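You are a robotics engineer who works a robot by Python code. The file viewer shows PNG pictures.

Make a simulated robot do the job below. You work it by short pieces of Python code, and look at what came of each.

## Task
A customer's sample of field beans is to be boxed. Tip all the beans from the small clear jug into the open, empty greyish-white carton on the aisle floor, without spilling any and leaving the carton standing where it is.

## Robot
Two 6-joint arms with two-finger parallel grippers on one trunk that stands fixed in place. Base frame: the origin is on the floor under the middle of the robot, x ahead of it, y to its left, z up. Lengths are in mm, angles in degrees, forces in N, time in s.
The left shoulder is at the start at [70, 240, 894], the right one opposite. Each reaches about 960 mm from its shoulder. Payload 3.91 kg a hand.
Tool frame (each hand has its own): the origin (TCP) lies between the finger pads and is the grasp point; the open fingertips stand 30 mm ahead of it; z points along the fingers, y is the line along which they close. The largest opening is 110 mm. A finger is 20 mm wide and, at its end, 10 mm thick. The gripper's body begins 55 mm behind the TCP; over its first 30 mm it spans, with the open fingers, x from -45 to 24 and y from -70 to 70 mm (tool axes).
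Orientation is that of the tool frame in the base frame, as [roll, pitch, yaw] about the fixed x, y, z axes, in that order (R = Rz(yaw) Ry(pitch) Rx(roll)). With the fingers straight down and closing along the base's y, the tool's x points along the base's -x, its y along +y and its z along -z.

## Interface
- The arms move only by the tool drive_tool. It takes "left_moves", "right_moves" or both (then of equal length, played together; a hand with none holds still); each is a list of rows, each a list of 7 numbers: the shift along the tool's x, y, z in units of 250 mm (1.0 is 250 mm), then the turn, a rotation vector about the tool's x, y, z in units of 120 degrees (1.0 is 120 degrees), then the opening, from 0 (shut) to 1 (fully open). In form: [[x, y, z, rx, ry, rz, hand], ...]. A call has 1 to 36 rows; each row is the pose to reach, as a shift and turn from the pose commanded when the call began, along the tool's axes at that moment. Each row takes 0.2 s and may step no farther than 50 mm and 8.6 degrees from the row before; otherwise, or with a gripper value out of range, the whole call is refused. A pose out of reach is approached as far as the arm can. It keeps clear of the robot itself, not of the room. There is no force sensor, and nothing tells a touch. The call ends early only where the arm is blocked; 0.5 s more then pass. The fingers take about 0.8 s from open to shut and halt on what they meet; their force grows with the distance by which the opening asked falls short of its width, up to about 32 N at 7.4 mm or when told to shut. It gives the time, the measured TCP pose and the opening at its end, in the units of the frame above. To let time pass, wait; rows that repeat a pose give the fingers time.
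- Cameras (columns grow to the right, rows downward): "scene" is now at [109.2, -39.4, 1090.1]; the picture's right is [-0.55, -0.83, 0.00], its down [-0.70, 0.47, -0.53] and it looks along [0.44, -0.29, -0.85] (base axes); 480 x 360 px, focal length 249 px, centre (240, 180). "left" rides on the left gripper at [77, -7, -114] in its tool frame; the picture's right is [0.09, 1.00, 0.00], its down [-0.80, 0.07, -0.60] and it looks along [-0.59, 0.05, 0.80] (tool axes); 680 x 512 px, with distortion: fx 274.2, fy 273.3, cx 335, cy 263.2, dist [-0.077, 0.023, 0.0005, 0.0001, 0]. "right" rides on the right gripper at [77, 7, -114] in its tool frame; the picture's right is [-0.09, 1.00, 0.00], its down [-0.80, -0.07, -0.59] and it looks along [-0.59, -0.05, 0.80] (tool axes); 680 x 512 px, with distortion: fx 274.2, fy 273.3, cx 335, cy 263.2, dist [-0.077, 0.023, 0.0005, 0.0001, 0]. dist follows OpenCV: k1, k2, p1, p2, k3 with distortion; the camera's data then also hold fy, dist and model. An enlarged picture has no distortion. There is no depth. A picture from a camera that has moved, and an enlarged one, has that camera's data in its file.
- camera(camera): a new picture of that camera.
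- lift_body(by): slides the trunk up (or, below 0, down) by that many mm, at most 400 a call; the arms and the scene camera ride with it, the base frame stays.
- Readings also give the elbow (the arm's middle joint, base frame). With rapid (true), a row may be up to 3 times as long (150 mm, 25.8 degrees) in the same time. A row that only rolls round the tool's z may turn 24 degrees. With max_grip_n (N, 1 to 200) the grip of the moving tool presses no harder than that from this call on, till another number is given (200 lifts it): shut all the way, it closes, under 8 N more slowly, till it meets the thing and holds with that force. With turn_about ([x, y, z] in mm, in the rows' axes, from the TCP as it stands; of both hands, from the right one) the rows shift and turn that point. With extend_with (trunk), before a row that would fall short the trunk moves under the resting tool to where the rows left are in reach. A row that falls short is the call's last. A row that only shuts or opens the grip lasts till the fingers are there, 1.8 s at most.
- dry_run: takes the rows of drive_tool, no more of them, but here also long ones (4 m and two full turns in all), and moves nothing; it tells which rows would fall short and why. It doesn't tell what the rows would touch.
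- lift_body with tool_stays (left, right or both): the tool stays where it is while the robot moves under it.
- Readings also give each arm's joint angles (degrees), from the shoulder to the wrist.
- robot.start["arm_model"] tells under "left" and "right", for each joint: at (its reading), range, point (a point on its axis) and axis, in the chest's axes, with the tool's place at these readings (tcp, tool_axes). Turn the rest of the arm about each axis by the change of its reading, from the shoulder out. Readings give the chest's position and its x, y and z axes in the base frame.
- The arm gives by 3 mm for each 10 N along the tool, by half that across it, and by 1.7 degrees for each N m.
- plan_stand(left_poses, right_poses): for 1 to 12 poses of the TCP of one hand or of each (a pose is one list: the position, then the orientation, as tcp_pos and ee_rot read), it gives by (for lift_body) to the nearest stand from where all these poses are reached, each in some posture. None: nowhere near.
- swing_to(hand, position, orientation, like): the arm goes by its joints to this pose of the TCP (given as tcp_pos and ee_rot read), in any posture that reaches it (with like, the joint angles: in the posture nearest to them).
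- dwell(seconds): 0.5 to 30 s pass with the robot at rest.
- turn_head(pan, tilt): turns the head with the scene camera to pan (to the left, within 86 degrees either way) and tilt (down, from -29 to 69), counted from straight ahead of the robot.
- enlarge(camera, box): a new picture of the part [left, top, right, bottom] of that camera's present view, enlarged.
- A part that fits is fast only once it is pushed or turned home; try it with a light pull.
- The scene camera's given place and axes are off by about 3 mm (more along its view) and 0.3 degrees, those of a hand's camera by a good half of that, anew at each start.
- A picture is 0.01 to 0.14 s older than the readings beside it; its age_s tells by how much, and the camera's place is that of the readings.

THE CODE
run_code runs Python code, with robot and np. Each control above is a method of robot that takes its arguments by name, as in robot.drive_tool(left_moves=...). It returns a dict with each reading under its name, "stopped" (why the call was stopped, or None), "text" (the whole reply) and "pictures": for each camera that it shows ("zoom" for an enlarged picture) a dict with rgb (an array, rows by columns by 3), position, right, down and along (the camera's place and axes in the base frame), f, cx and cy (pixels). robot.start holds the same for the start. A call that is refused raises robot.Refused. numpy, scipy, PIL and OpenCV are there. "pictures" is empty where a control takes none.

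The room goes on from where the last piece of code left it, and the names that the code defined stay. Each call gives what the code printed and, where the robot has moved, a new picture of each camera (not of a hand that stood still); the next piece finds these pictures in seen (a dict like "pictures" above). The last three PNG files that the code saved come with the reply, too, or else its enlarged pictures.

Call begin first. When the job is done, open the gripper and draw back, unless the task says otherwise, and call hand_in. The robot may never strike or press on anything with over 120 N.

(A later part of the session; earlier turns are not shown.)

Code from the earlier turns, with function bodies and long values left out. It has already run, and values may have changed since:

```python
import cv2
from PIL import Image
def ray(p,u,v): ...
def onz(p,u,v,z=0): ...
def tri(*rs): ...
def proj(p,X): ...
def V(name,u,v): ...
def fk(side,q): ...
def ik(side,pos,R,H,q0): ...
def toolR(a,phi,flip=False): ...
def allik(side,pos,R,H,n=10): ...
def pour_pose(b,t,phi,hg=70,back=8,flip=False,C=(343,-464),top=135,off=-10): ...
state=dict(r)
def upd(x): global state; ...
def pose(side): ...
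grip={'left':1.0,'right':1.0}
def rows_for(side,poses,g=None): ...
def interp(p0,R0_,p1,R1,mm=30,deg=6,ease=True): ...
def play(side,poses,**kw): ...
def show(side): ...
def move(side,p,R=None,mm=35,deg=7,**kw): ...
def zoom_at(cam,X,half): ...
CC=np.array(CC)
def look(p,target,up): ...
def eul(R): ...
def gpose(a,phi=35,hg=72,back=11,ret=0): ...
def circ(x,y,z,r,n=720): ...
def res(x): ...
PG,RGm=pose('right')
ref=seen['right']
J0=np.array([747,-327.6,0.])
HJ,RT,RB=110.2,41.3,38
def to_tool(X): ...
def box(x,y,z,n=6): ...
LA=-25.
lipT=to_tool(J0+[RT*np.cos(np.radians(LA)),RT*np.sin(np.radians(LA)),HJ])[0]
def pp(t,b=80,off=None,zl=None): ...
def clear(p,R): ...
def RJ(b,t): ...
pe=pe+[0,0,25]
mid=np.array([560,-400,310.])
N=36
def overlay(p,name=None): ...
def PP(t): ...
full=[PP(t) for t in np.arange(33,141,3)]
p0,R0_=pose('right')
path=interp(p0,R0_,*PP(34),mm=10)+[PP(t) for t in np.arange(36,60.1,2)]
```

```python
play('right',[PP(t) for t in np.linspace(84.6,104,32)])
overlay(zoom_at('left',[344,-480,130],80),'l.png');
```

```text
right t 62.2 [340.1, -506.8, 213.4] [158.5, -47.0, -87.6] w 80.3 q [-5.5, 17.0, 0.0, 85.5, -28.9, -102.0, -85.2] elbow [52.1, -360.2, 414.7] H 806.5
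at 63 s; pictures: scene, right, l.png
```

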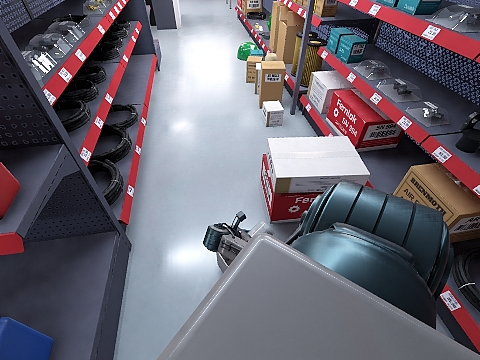

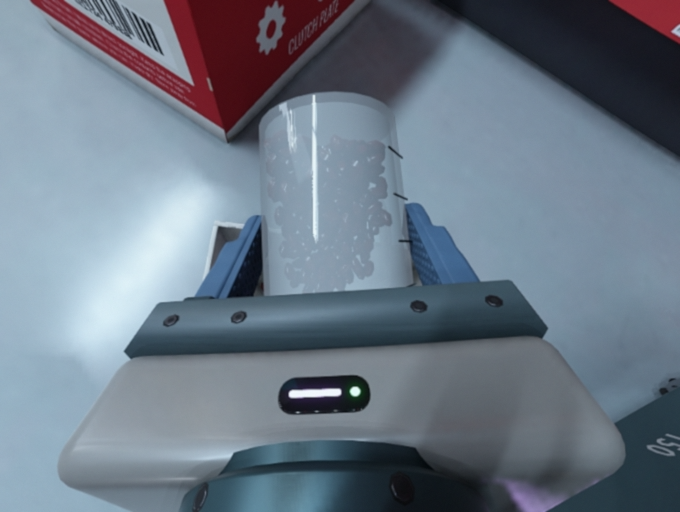

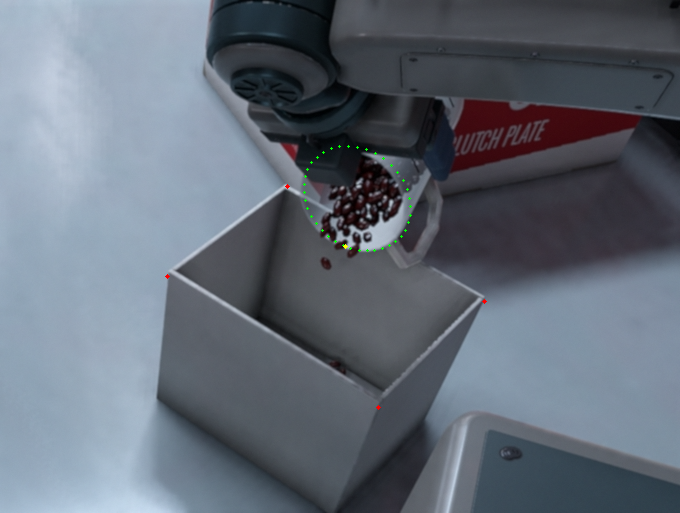

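```python
play('right',[PP(t) for t in np.linspace(104.5,122,36)])
upd(robot.dwell(seconds=1))
overlay(zoom_at('left',[344,-480,130],80),'l.png');
```

```text
right t 70.9 [342.6, -485.6, 213.2] [149.6, -64.7, -80.3] w 80.2 q [-2.5, 9.2, 0.0, 76.6, -53.2, -102.6, -80.5] elbow [71.6, -306.1, 403.9] H 806.5
at 72 s; pictures: scene, right, l.png
```

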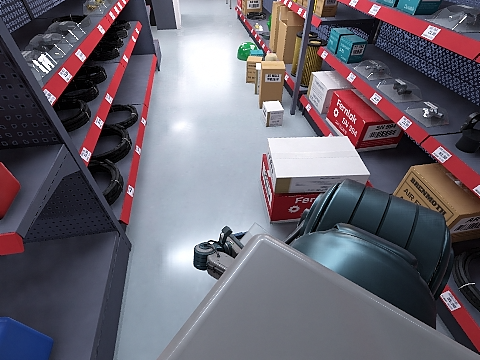

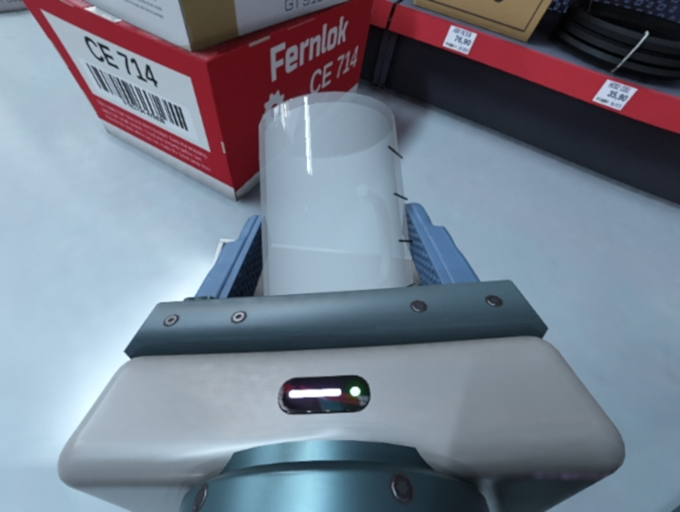

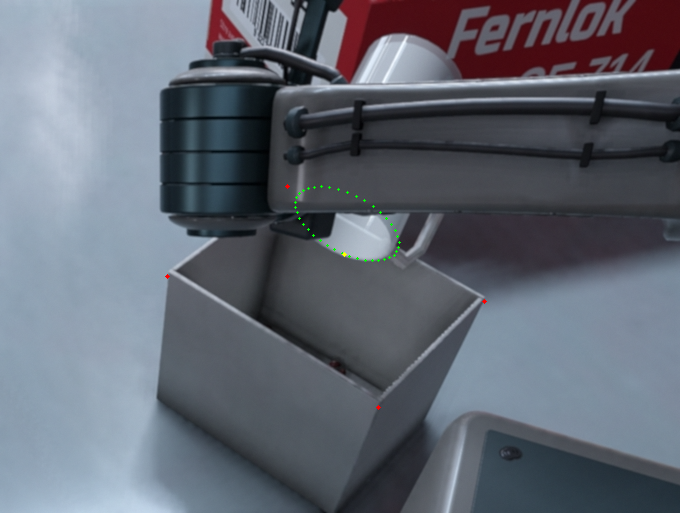

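```python
play('right',[PP(t) for t in np.linspace(123.5,132,8)]+[PP(132)]*6)
back=[]
for t in np.linspace(130,65,26):
    p,R=PP(t);back.append((p+[0,0,min(20,(132-t)*0.8)],R))
play('right',back)
E1=zoom_at('left',[338,-510,220],35)
E2=robot.enlarge(camera='right',box=[180,70,500,310])
```

```text
right t 74.8 [346.4, -472.7, 213.0] [137.4, -73.7, -68.7] w 80.2 q [-0.2, 6.3, 0.0, 69.5, -64.5, -104.0, -76.0] elbow [86.2, -284.2, 399.8] H 806.5
right t 80.5 [336.4, -540.2, 242.7] [166.3, -8.7, -91.3] w 80.2 q [-11.6, 41.2, 0.0, 92.7, 33.1, -94.7, -85.5] elbow [28.0, -511.3, 501.0] H 806.5
at 81 s; pictures: scene, right, 086_zoom.png, 087_zoom.png
```

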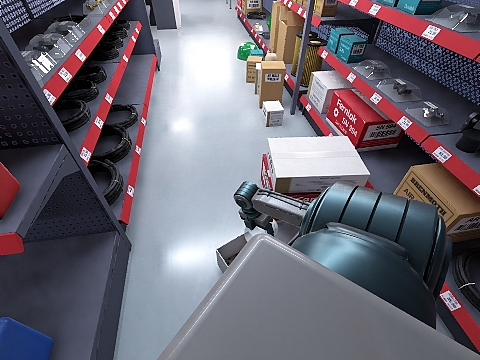

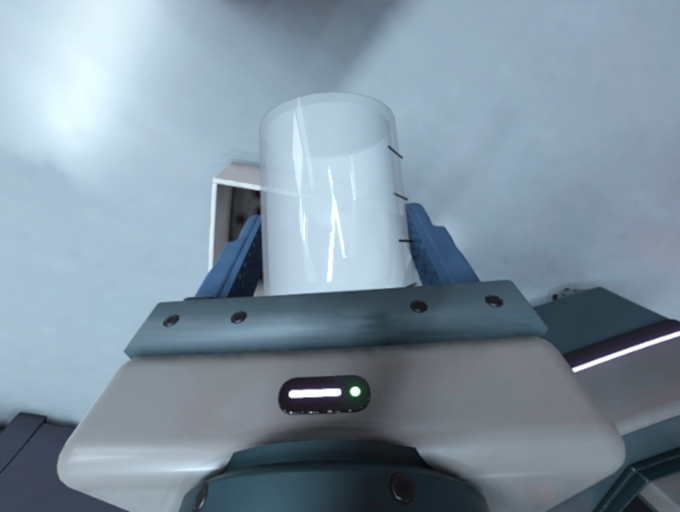

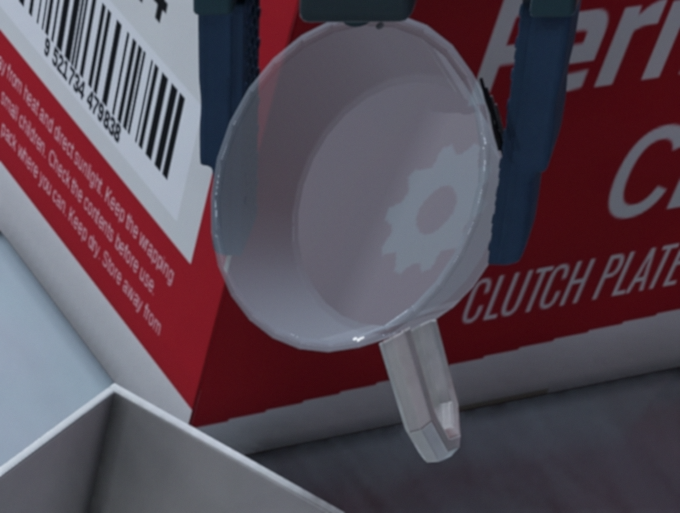

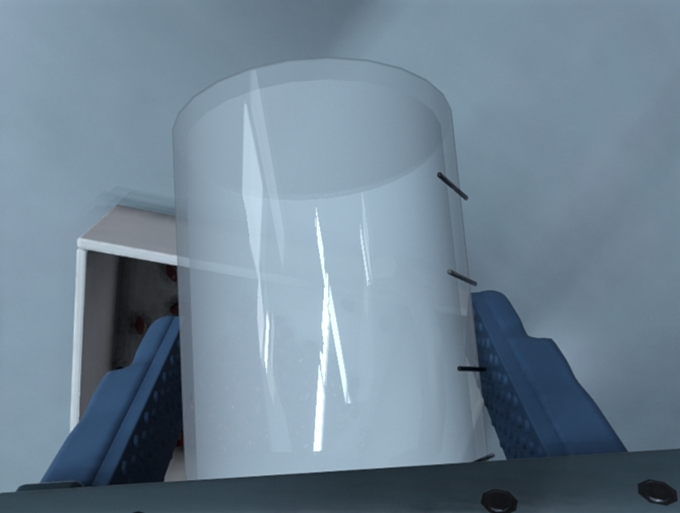

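```python
p0,R0_=pose('right')
play('right',interp(p0,R0_,pe,RJ(80,30),mm=20,deg=5))
ph=PG+[-12,0,170]
path=[]
for i in range(N-1,-1,-1):
    u=i/N;u=3*u*u-2*u**3
    p=(1-u)**2*ph+2*u*(1-u)*mid+u*u*pe
    v=np.clip((u-0.45)/0.55,0,1)
    path.append((p,RJ(LA+(80-LA)*u,30*v*v*(2-v))))
play('right',path)
upd(robot.turn_head(pan=-28,tilt=50))
x=upd(robot.lift_body(by=-98));show('right');print([l for l in x['text'].split('\n') if 'reach' in l])
cur=robot.camera(camera='right')['pictures']['right']
Image.fromarray(np.hstack([ref['rgb'][60:310,200:480],cur['rgb'][60:310,200:480]])).resize((1120,500),Image.LANCZOS).save('cmp.png')
```

```text
right t 83.0 [335.5, -525.6, 261.0] [171.8, 25.4, -90.6] w 80.2 q [-14.6, 51.8, 0.0, 84.1, 77.6, -83.4, -101.5] elbow [25.8, -560.5, 558.4] H 806.5
right t 90.5 [721.3, -326.0, 239.9] [179.1, 55.1, 168.9] w 80.2 q [18.1, 5.8, 0.0, 63.1, -7.7, -27.0, 16.6] elbow [213.2, -280.5, 427.5] H 807.5
right t 93.5 [723.3, -326.8, 144.1] [179.2, 55.1, 169.0] w 80.2 q [18.1, 5.8, 0.0, 63.2, -7.6, -27.1, 16.5] elbow [217.5, -281.8, 325.5] H 710.1
[]
at 94 s; pictures: scene, right, left, cmp.png
```

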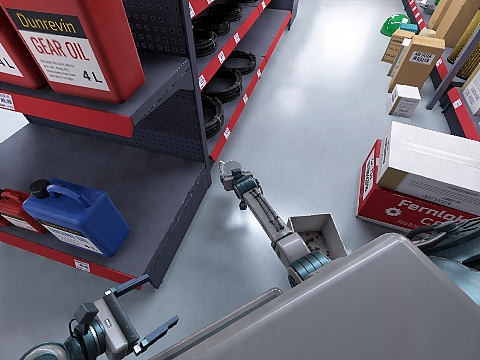

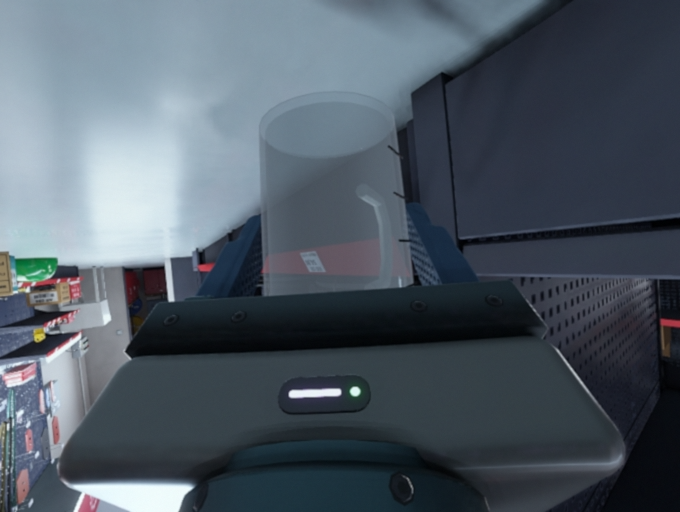

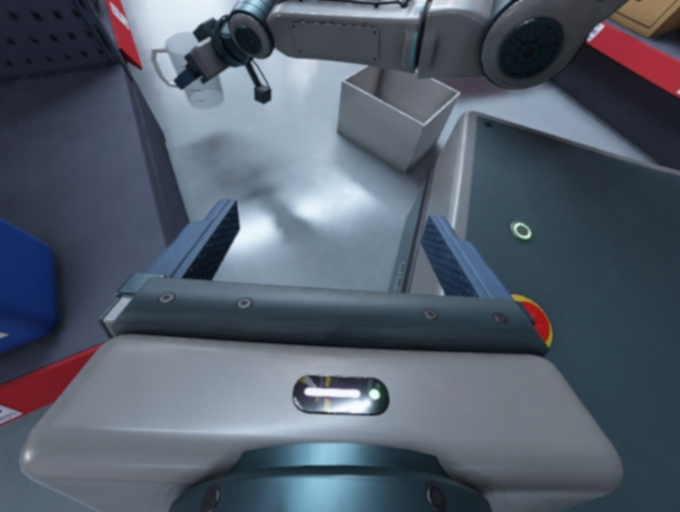

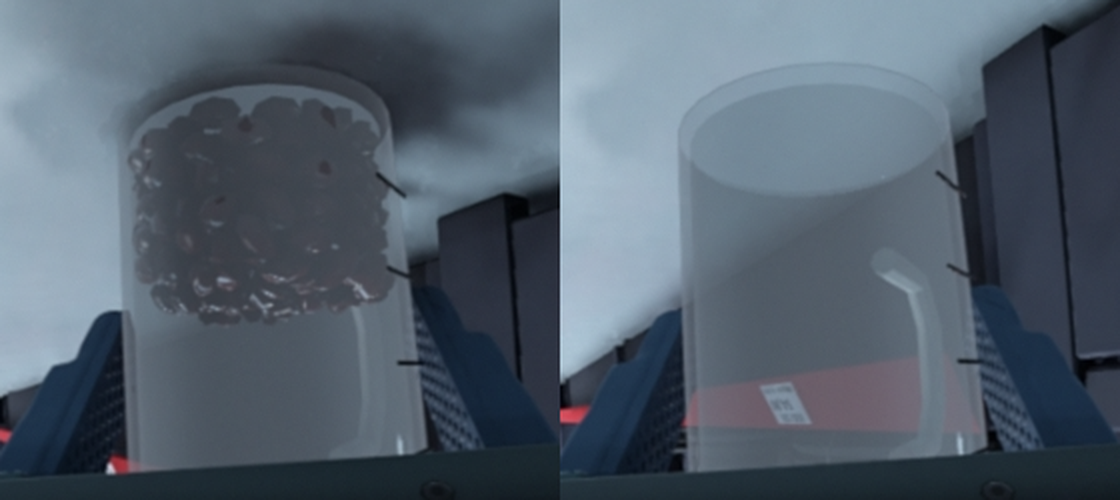

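```python
move('right',PG+[0,0,10],RGm,mm=14)
move('right',PG+[0,0,-0.5],RGm,mm=3)
print(PG)
JL6=zoom_at('left',[735,-323,65],50)
```

```text
right t 95.5 [731.8, -324.9, 78.3] [-179.9, 55.3, 170.0] w 80.2 q [23.9, 4.7, 0.0, 43.4, -19.4, -13.4, 27.1] elbow [254.5, -274.8, 343.7] H 710.2
right t 97.2 [734.2, -325.2, 68.5] [-180.0, 55.3, 169.9] w 80.2 q [25.5, 4.7, 0.0, 39.2, -23.4, -10.9, 31.1] elbow [262.4, -275.2, 350.6] H 710.2
[ 733.5 -325.4   68.9]
at 97 s; pictures: scene, right, 098_zoom.png
```

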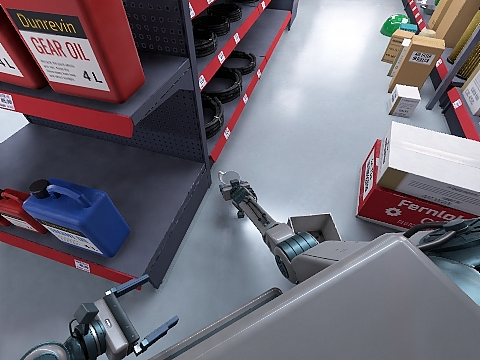

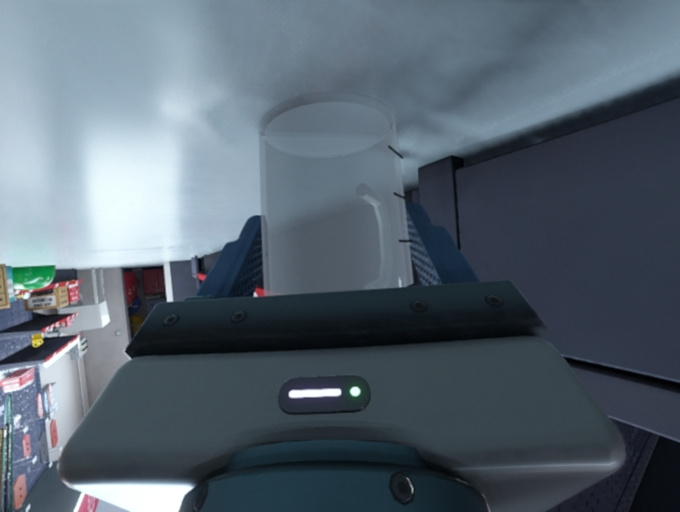

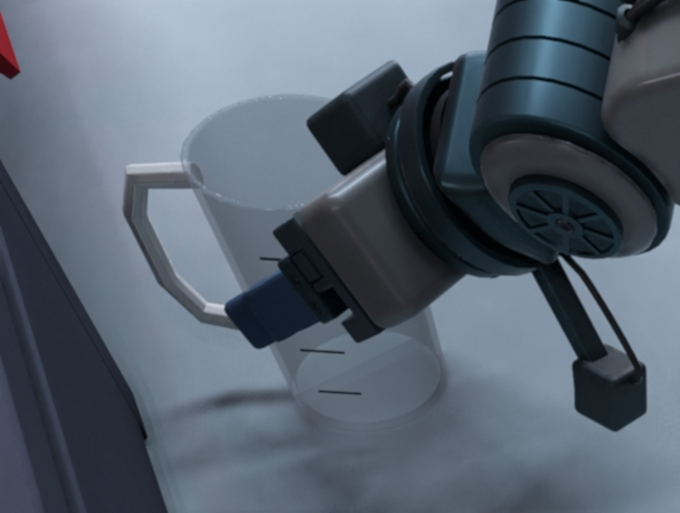

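```python
upd(robot.drive_tool(right_moves=[[0,0,0,0,0,0,g_] for g_ in (0.66,0.7,0.74,0.78,0.84,0.92,1,1,1,1)]));show('right')
grip['right']=1.0
p0,R0_=pose('right')
if state['right_grip_width']>105:
    move('right',p0-95*R0_[:,2]+[0,0,5],R0_,mm=16)
    upd(robot.lift_body(by=185));show('right')
JS2=zoom_at('scene',[747,-327,60],30)
```

```text
right t 100.4 [732.2, -325.1, 67.0] [179.9, 54.9, 169.7] w 110.2 q [25.4, 4.7, 0.0, 39.2, -22.6, -11.1, 30.5] elbow [265.2, -274.0, 348.0] H 710.2
right t 103.0 [655.5, -313.2, 127.1] [179.9, 54.9, 169.7] w 110.2 q [8.3, 4.8, 0.0, 73.7, -10.7, -28.2, 18.9] elbow [146.9, -275.4, 308.9] H 710.2
right t 105.6 [655.8, -311.2, 311.7] [-180.0, 54.9, 169.7] w 110.2 q [8.2, 4.7, 0.0, 74.1, -10.7, -28.5, 18.8] elbow [146.9, -275.0, 492.2] H 891.9
at 106 s; pictures: scene, right, left, 104_zoom.png
```

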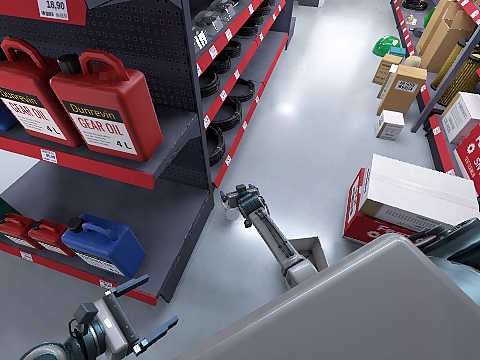

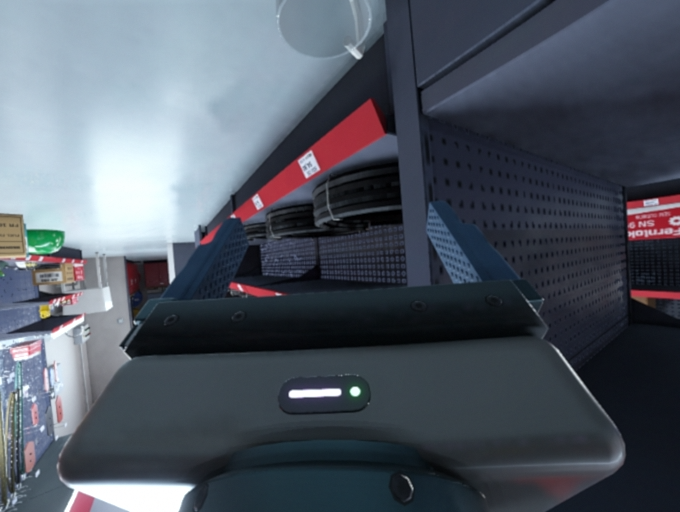

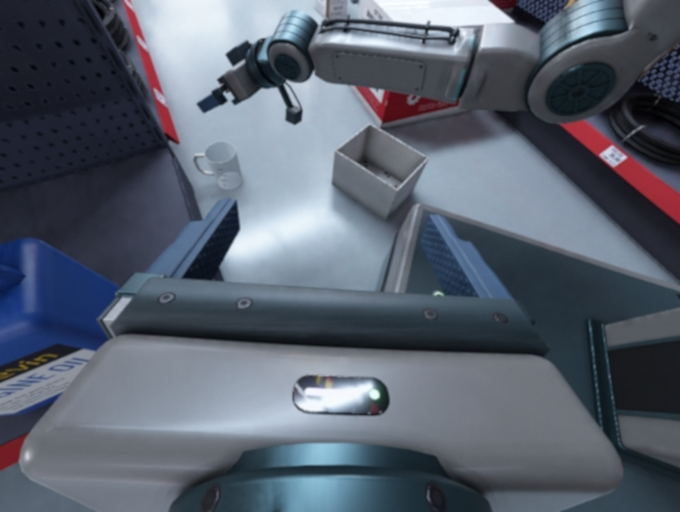

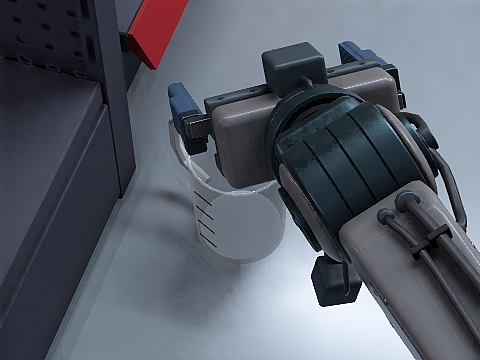

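```python
move('right',[330,-440,435],toolR(0,95),mm=35,deg=6)
F1=zoom_at('right',[344,-464,60],85)
F2=zoom_at('right',[344,-464,60],140)
F3=zoom_at('left',[480,-420,30],110)
print(proj(F1,CC))
```

```text
right t 109.6 [329.4, -441.8, 433.0] [179.9, -4.5, -179.8] w 110.2 q [-19.2, 51.3, 0.0, 118.1, 49.1, -93.4, 21.4] elbow [4.0, -561.5, 641.7] H 889.6
[[224.9   9.7]
 [158.7 423.5]
 [421.5 496.1]
 [556.2 129.5]]
at 110 s; pictures: scene, right, 108_zoom.png, 110_zoom.png, 112_zoom.png
```

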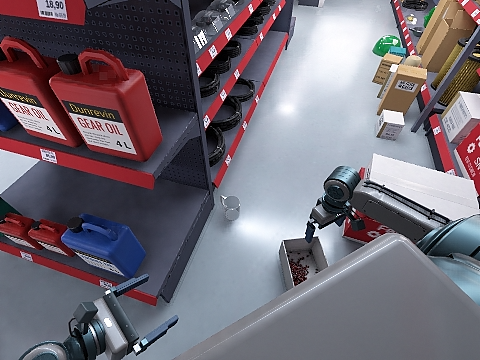

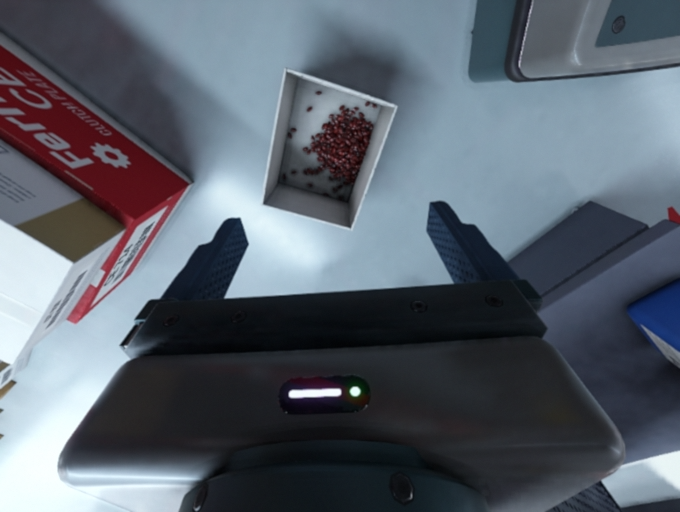

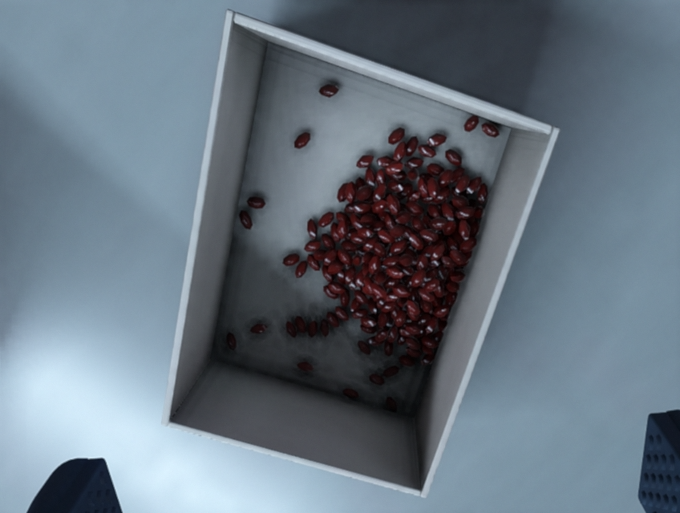

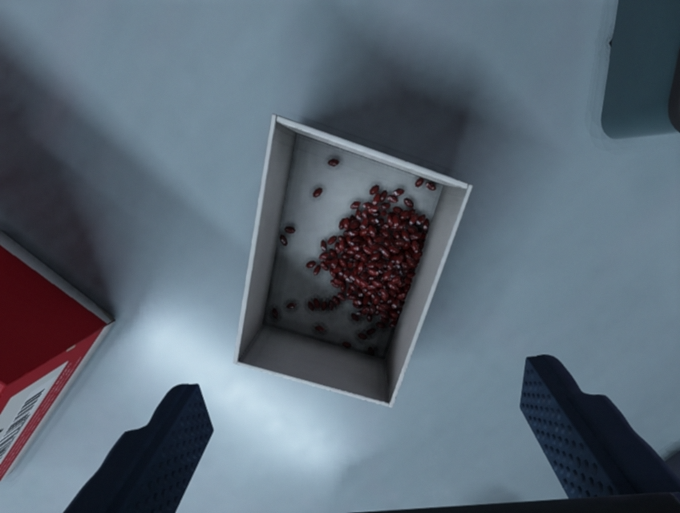

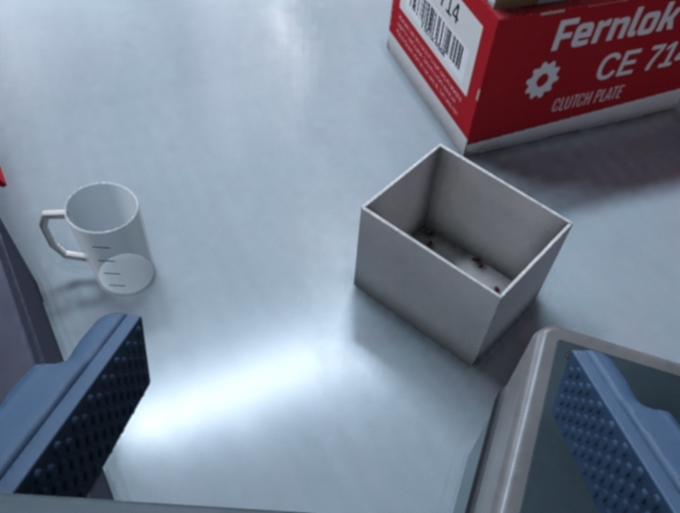

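Request:
hand_in()

```text
Handed in.
```

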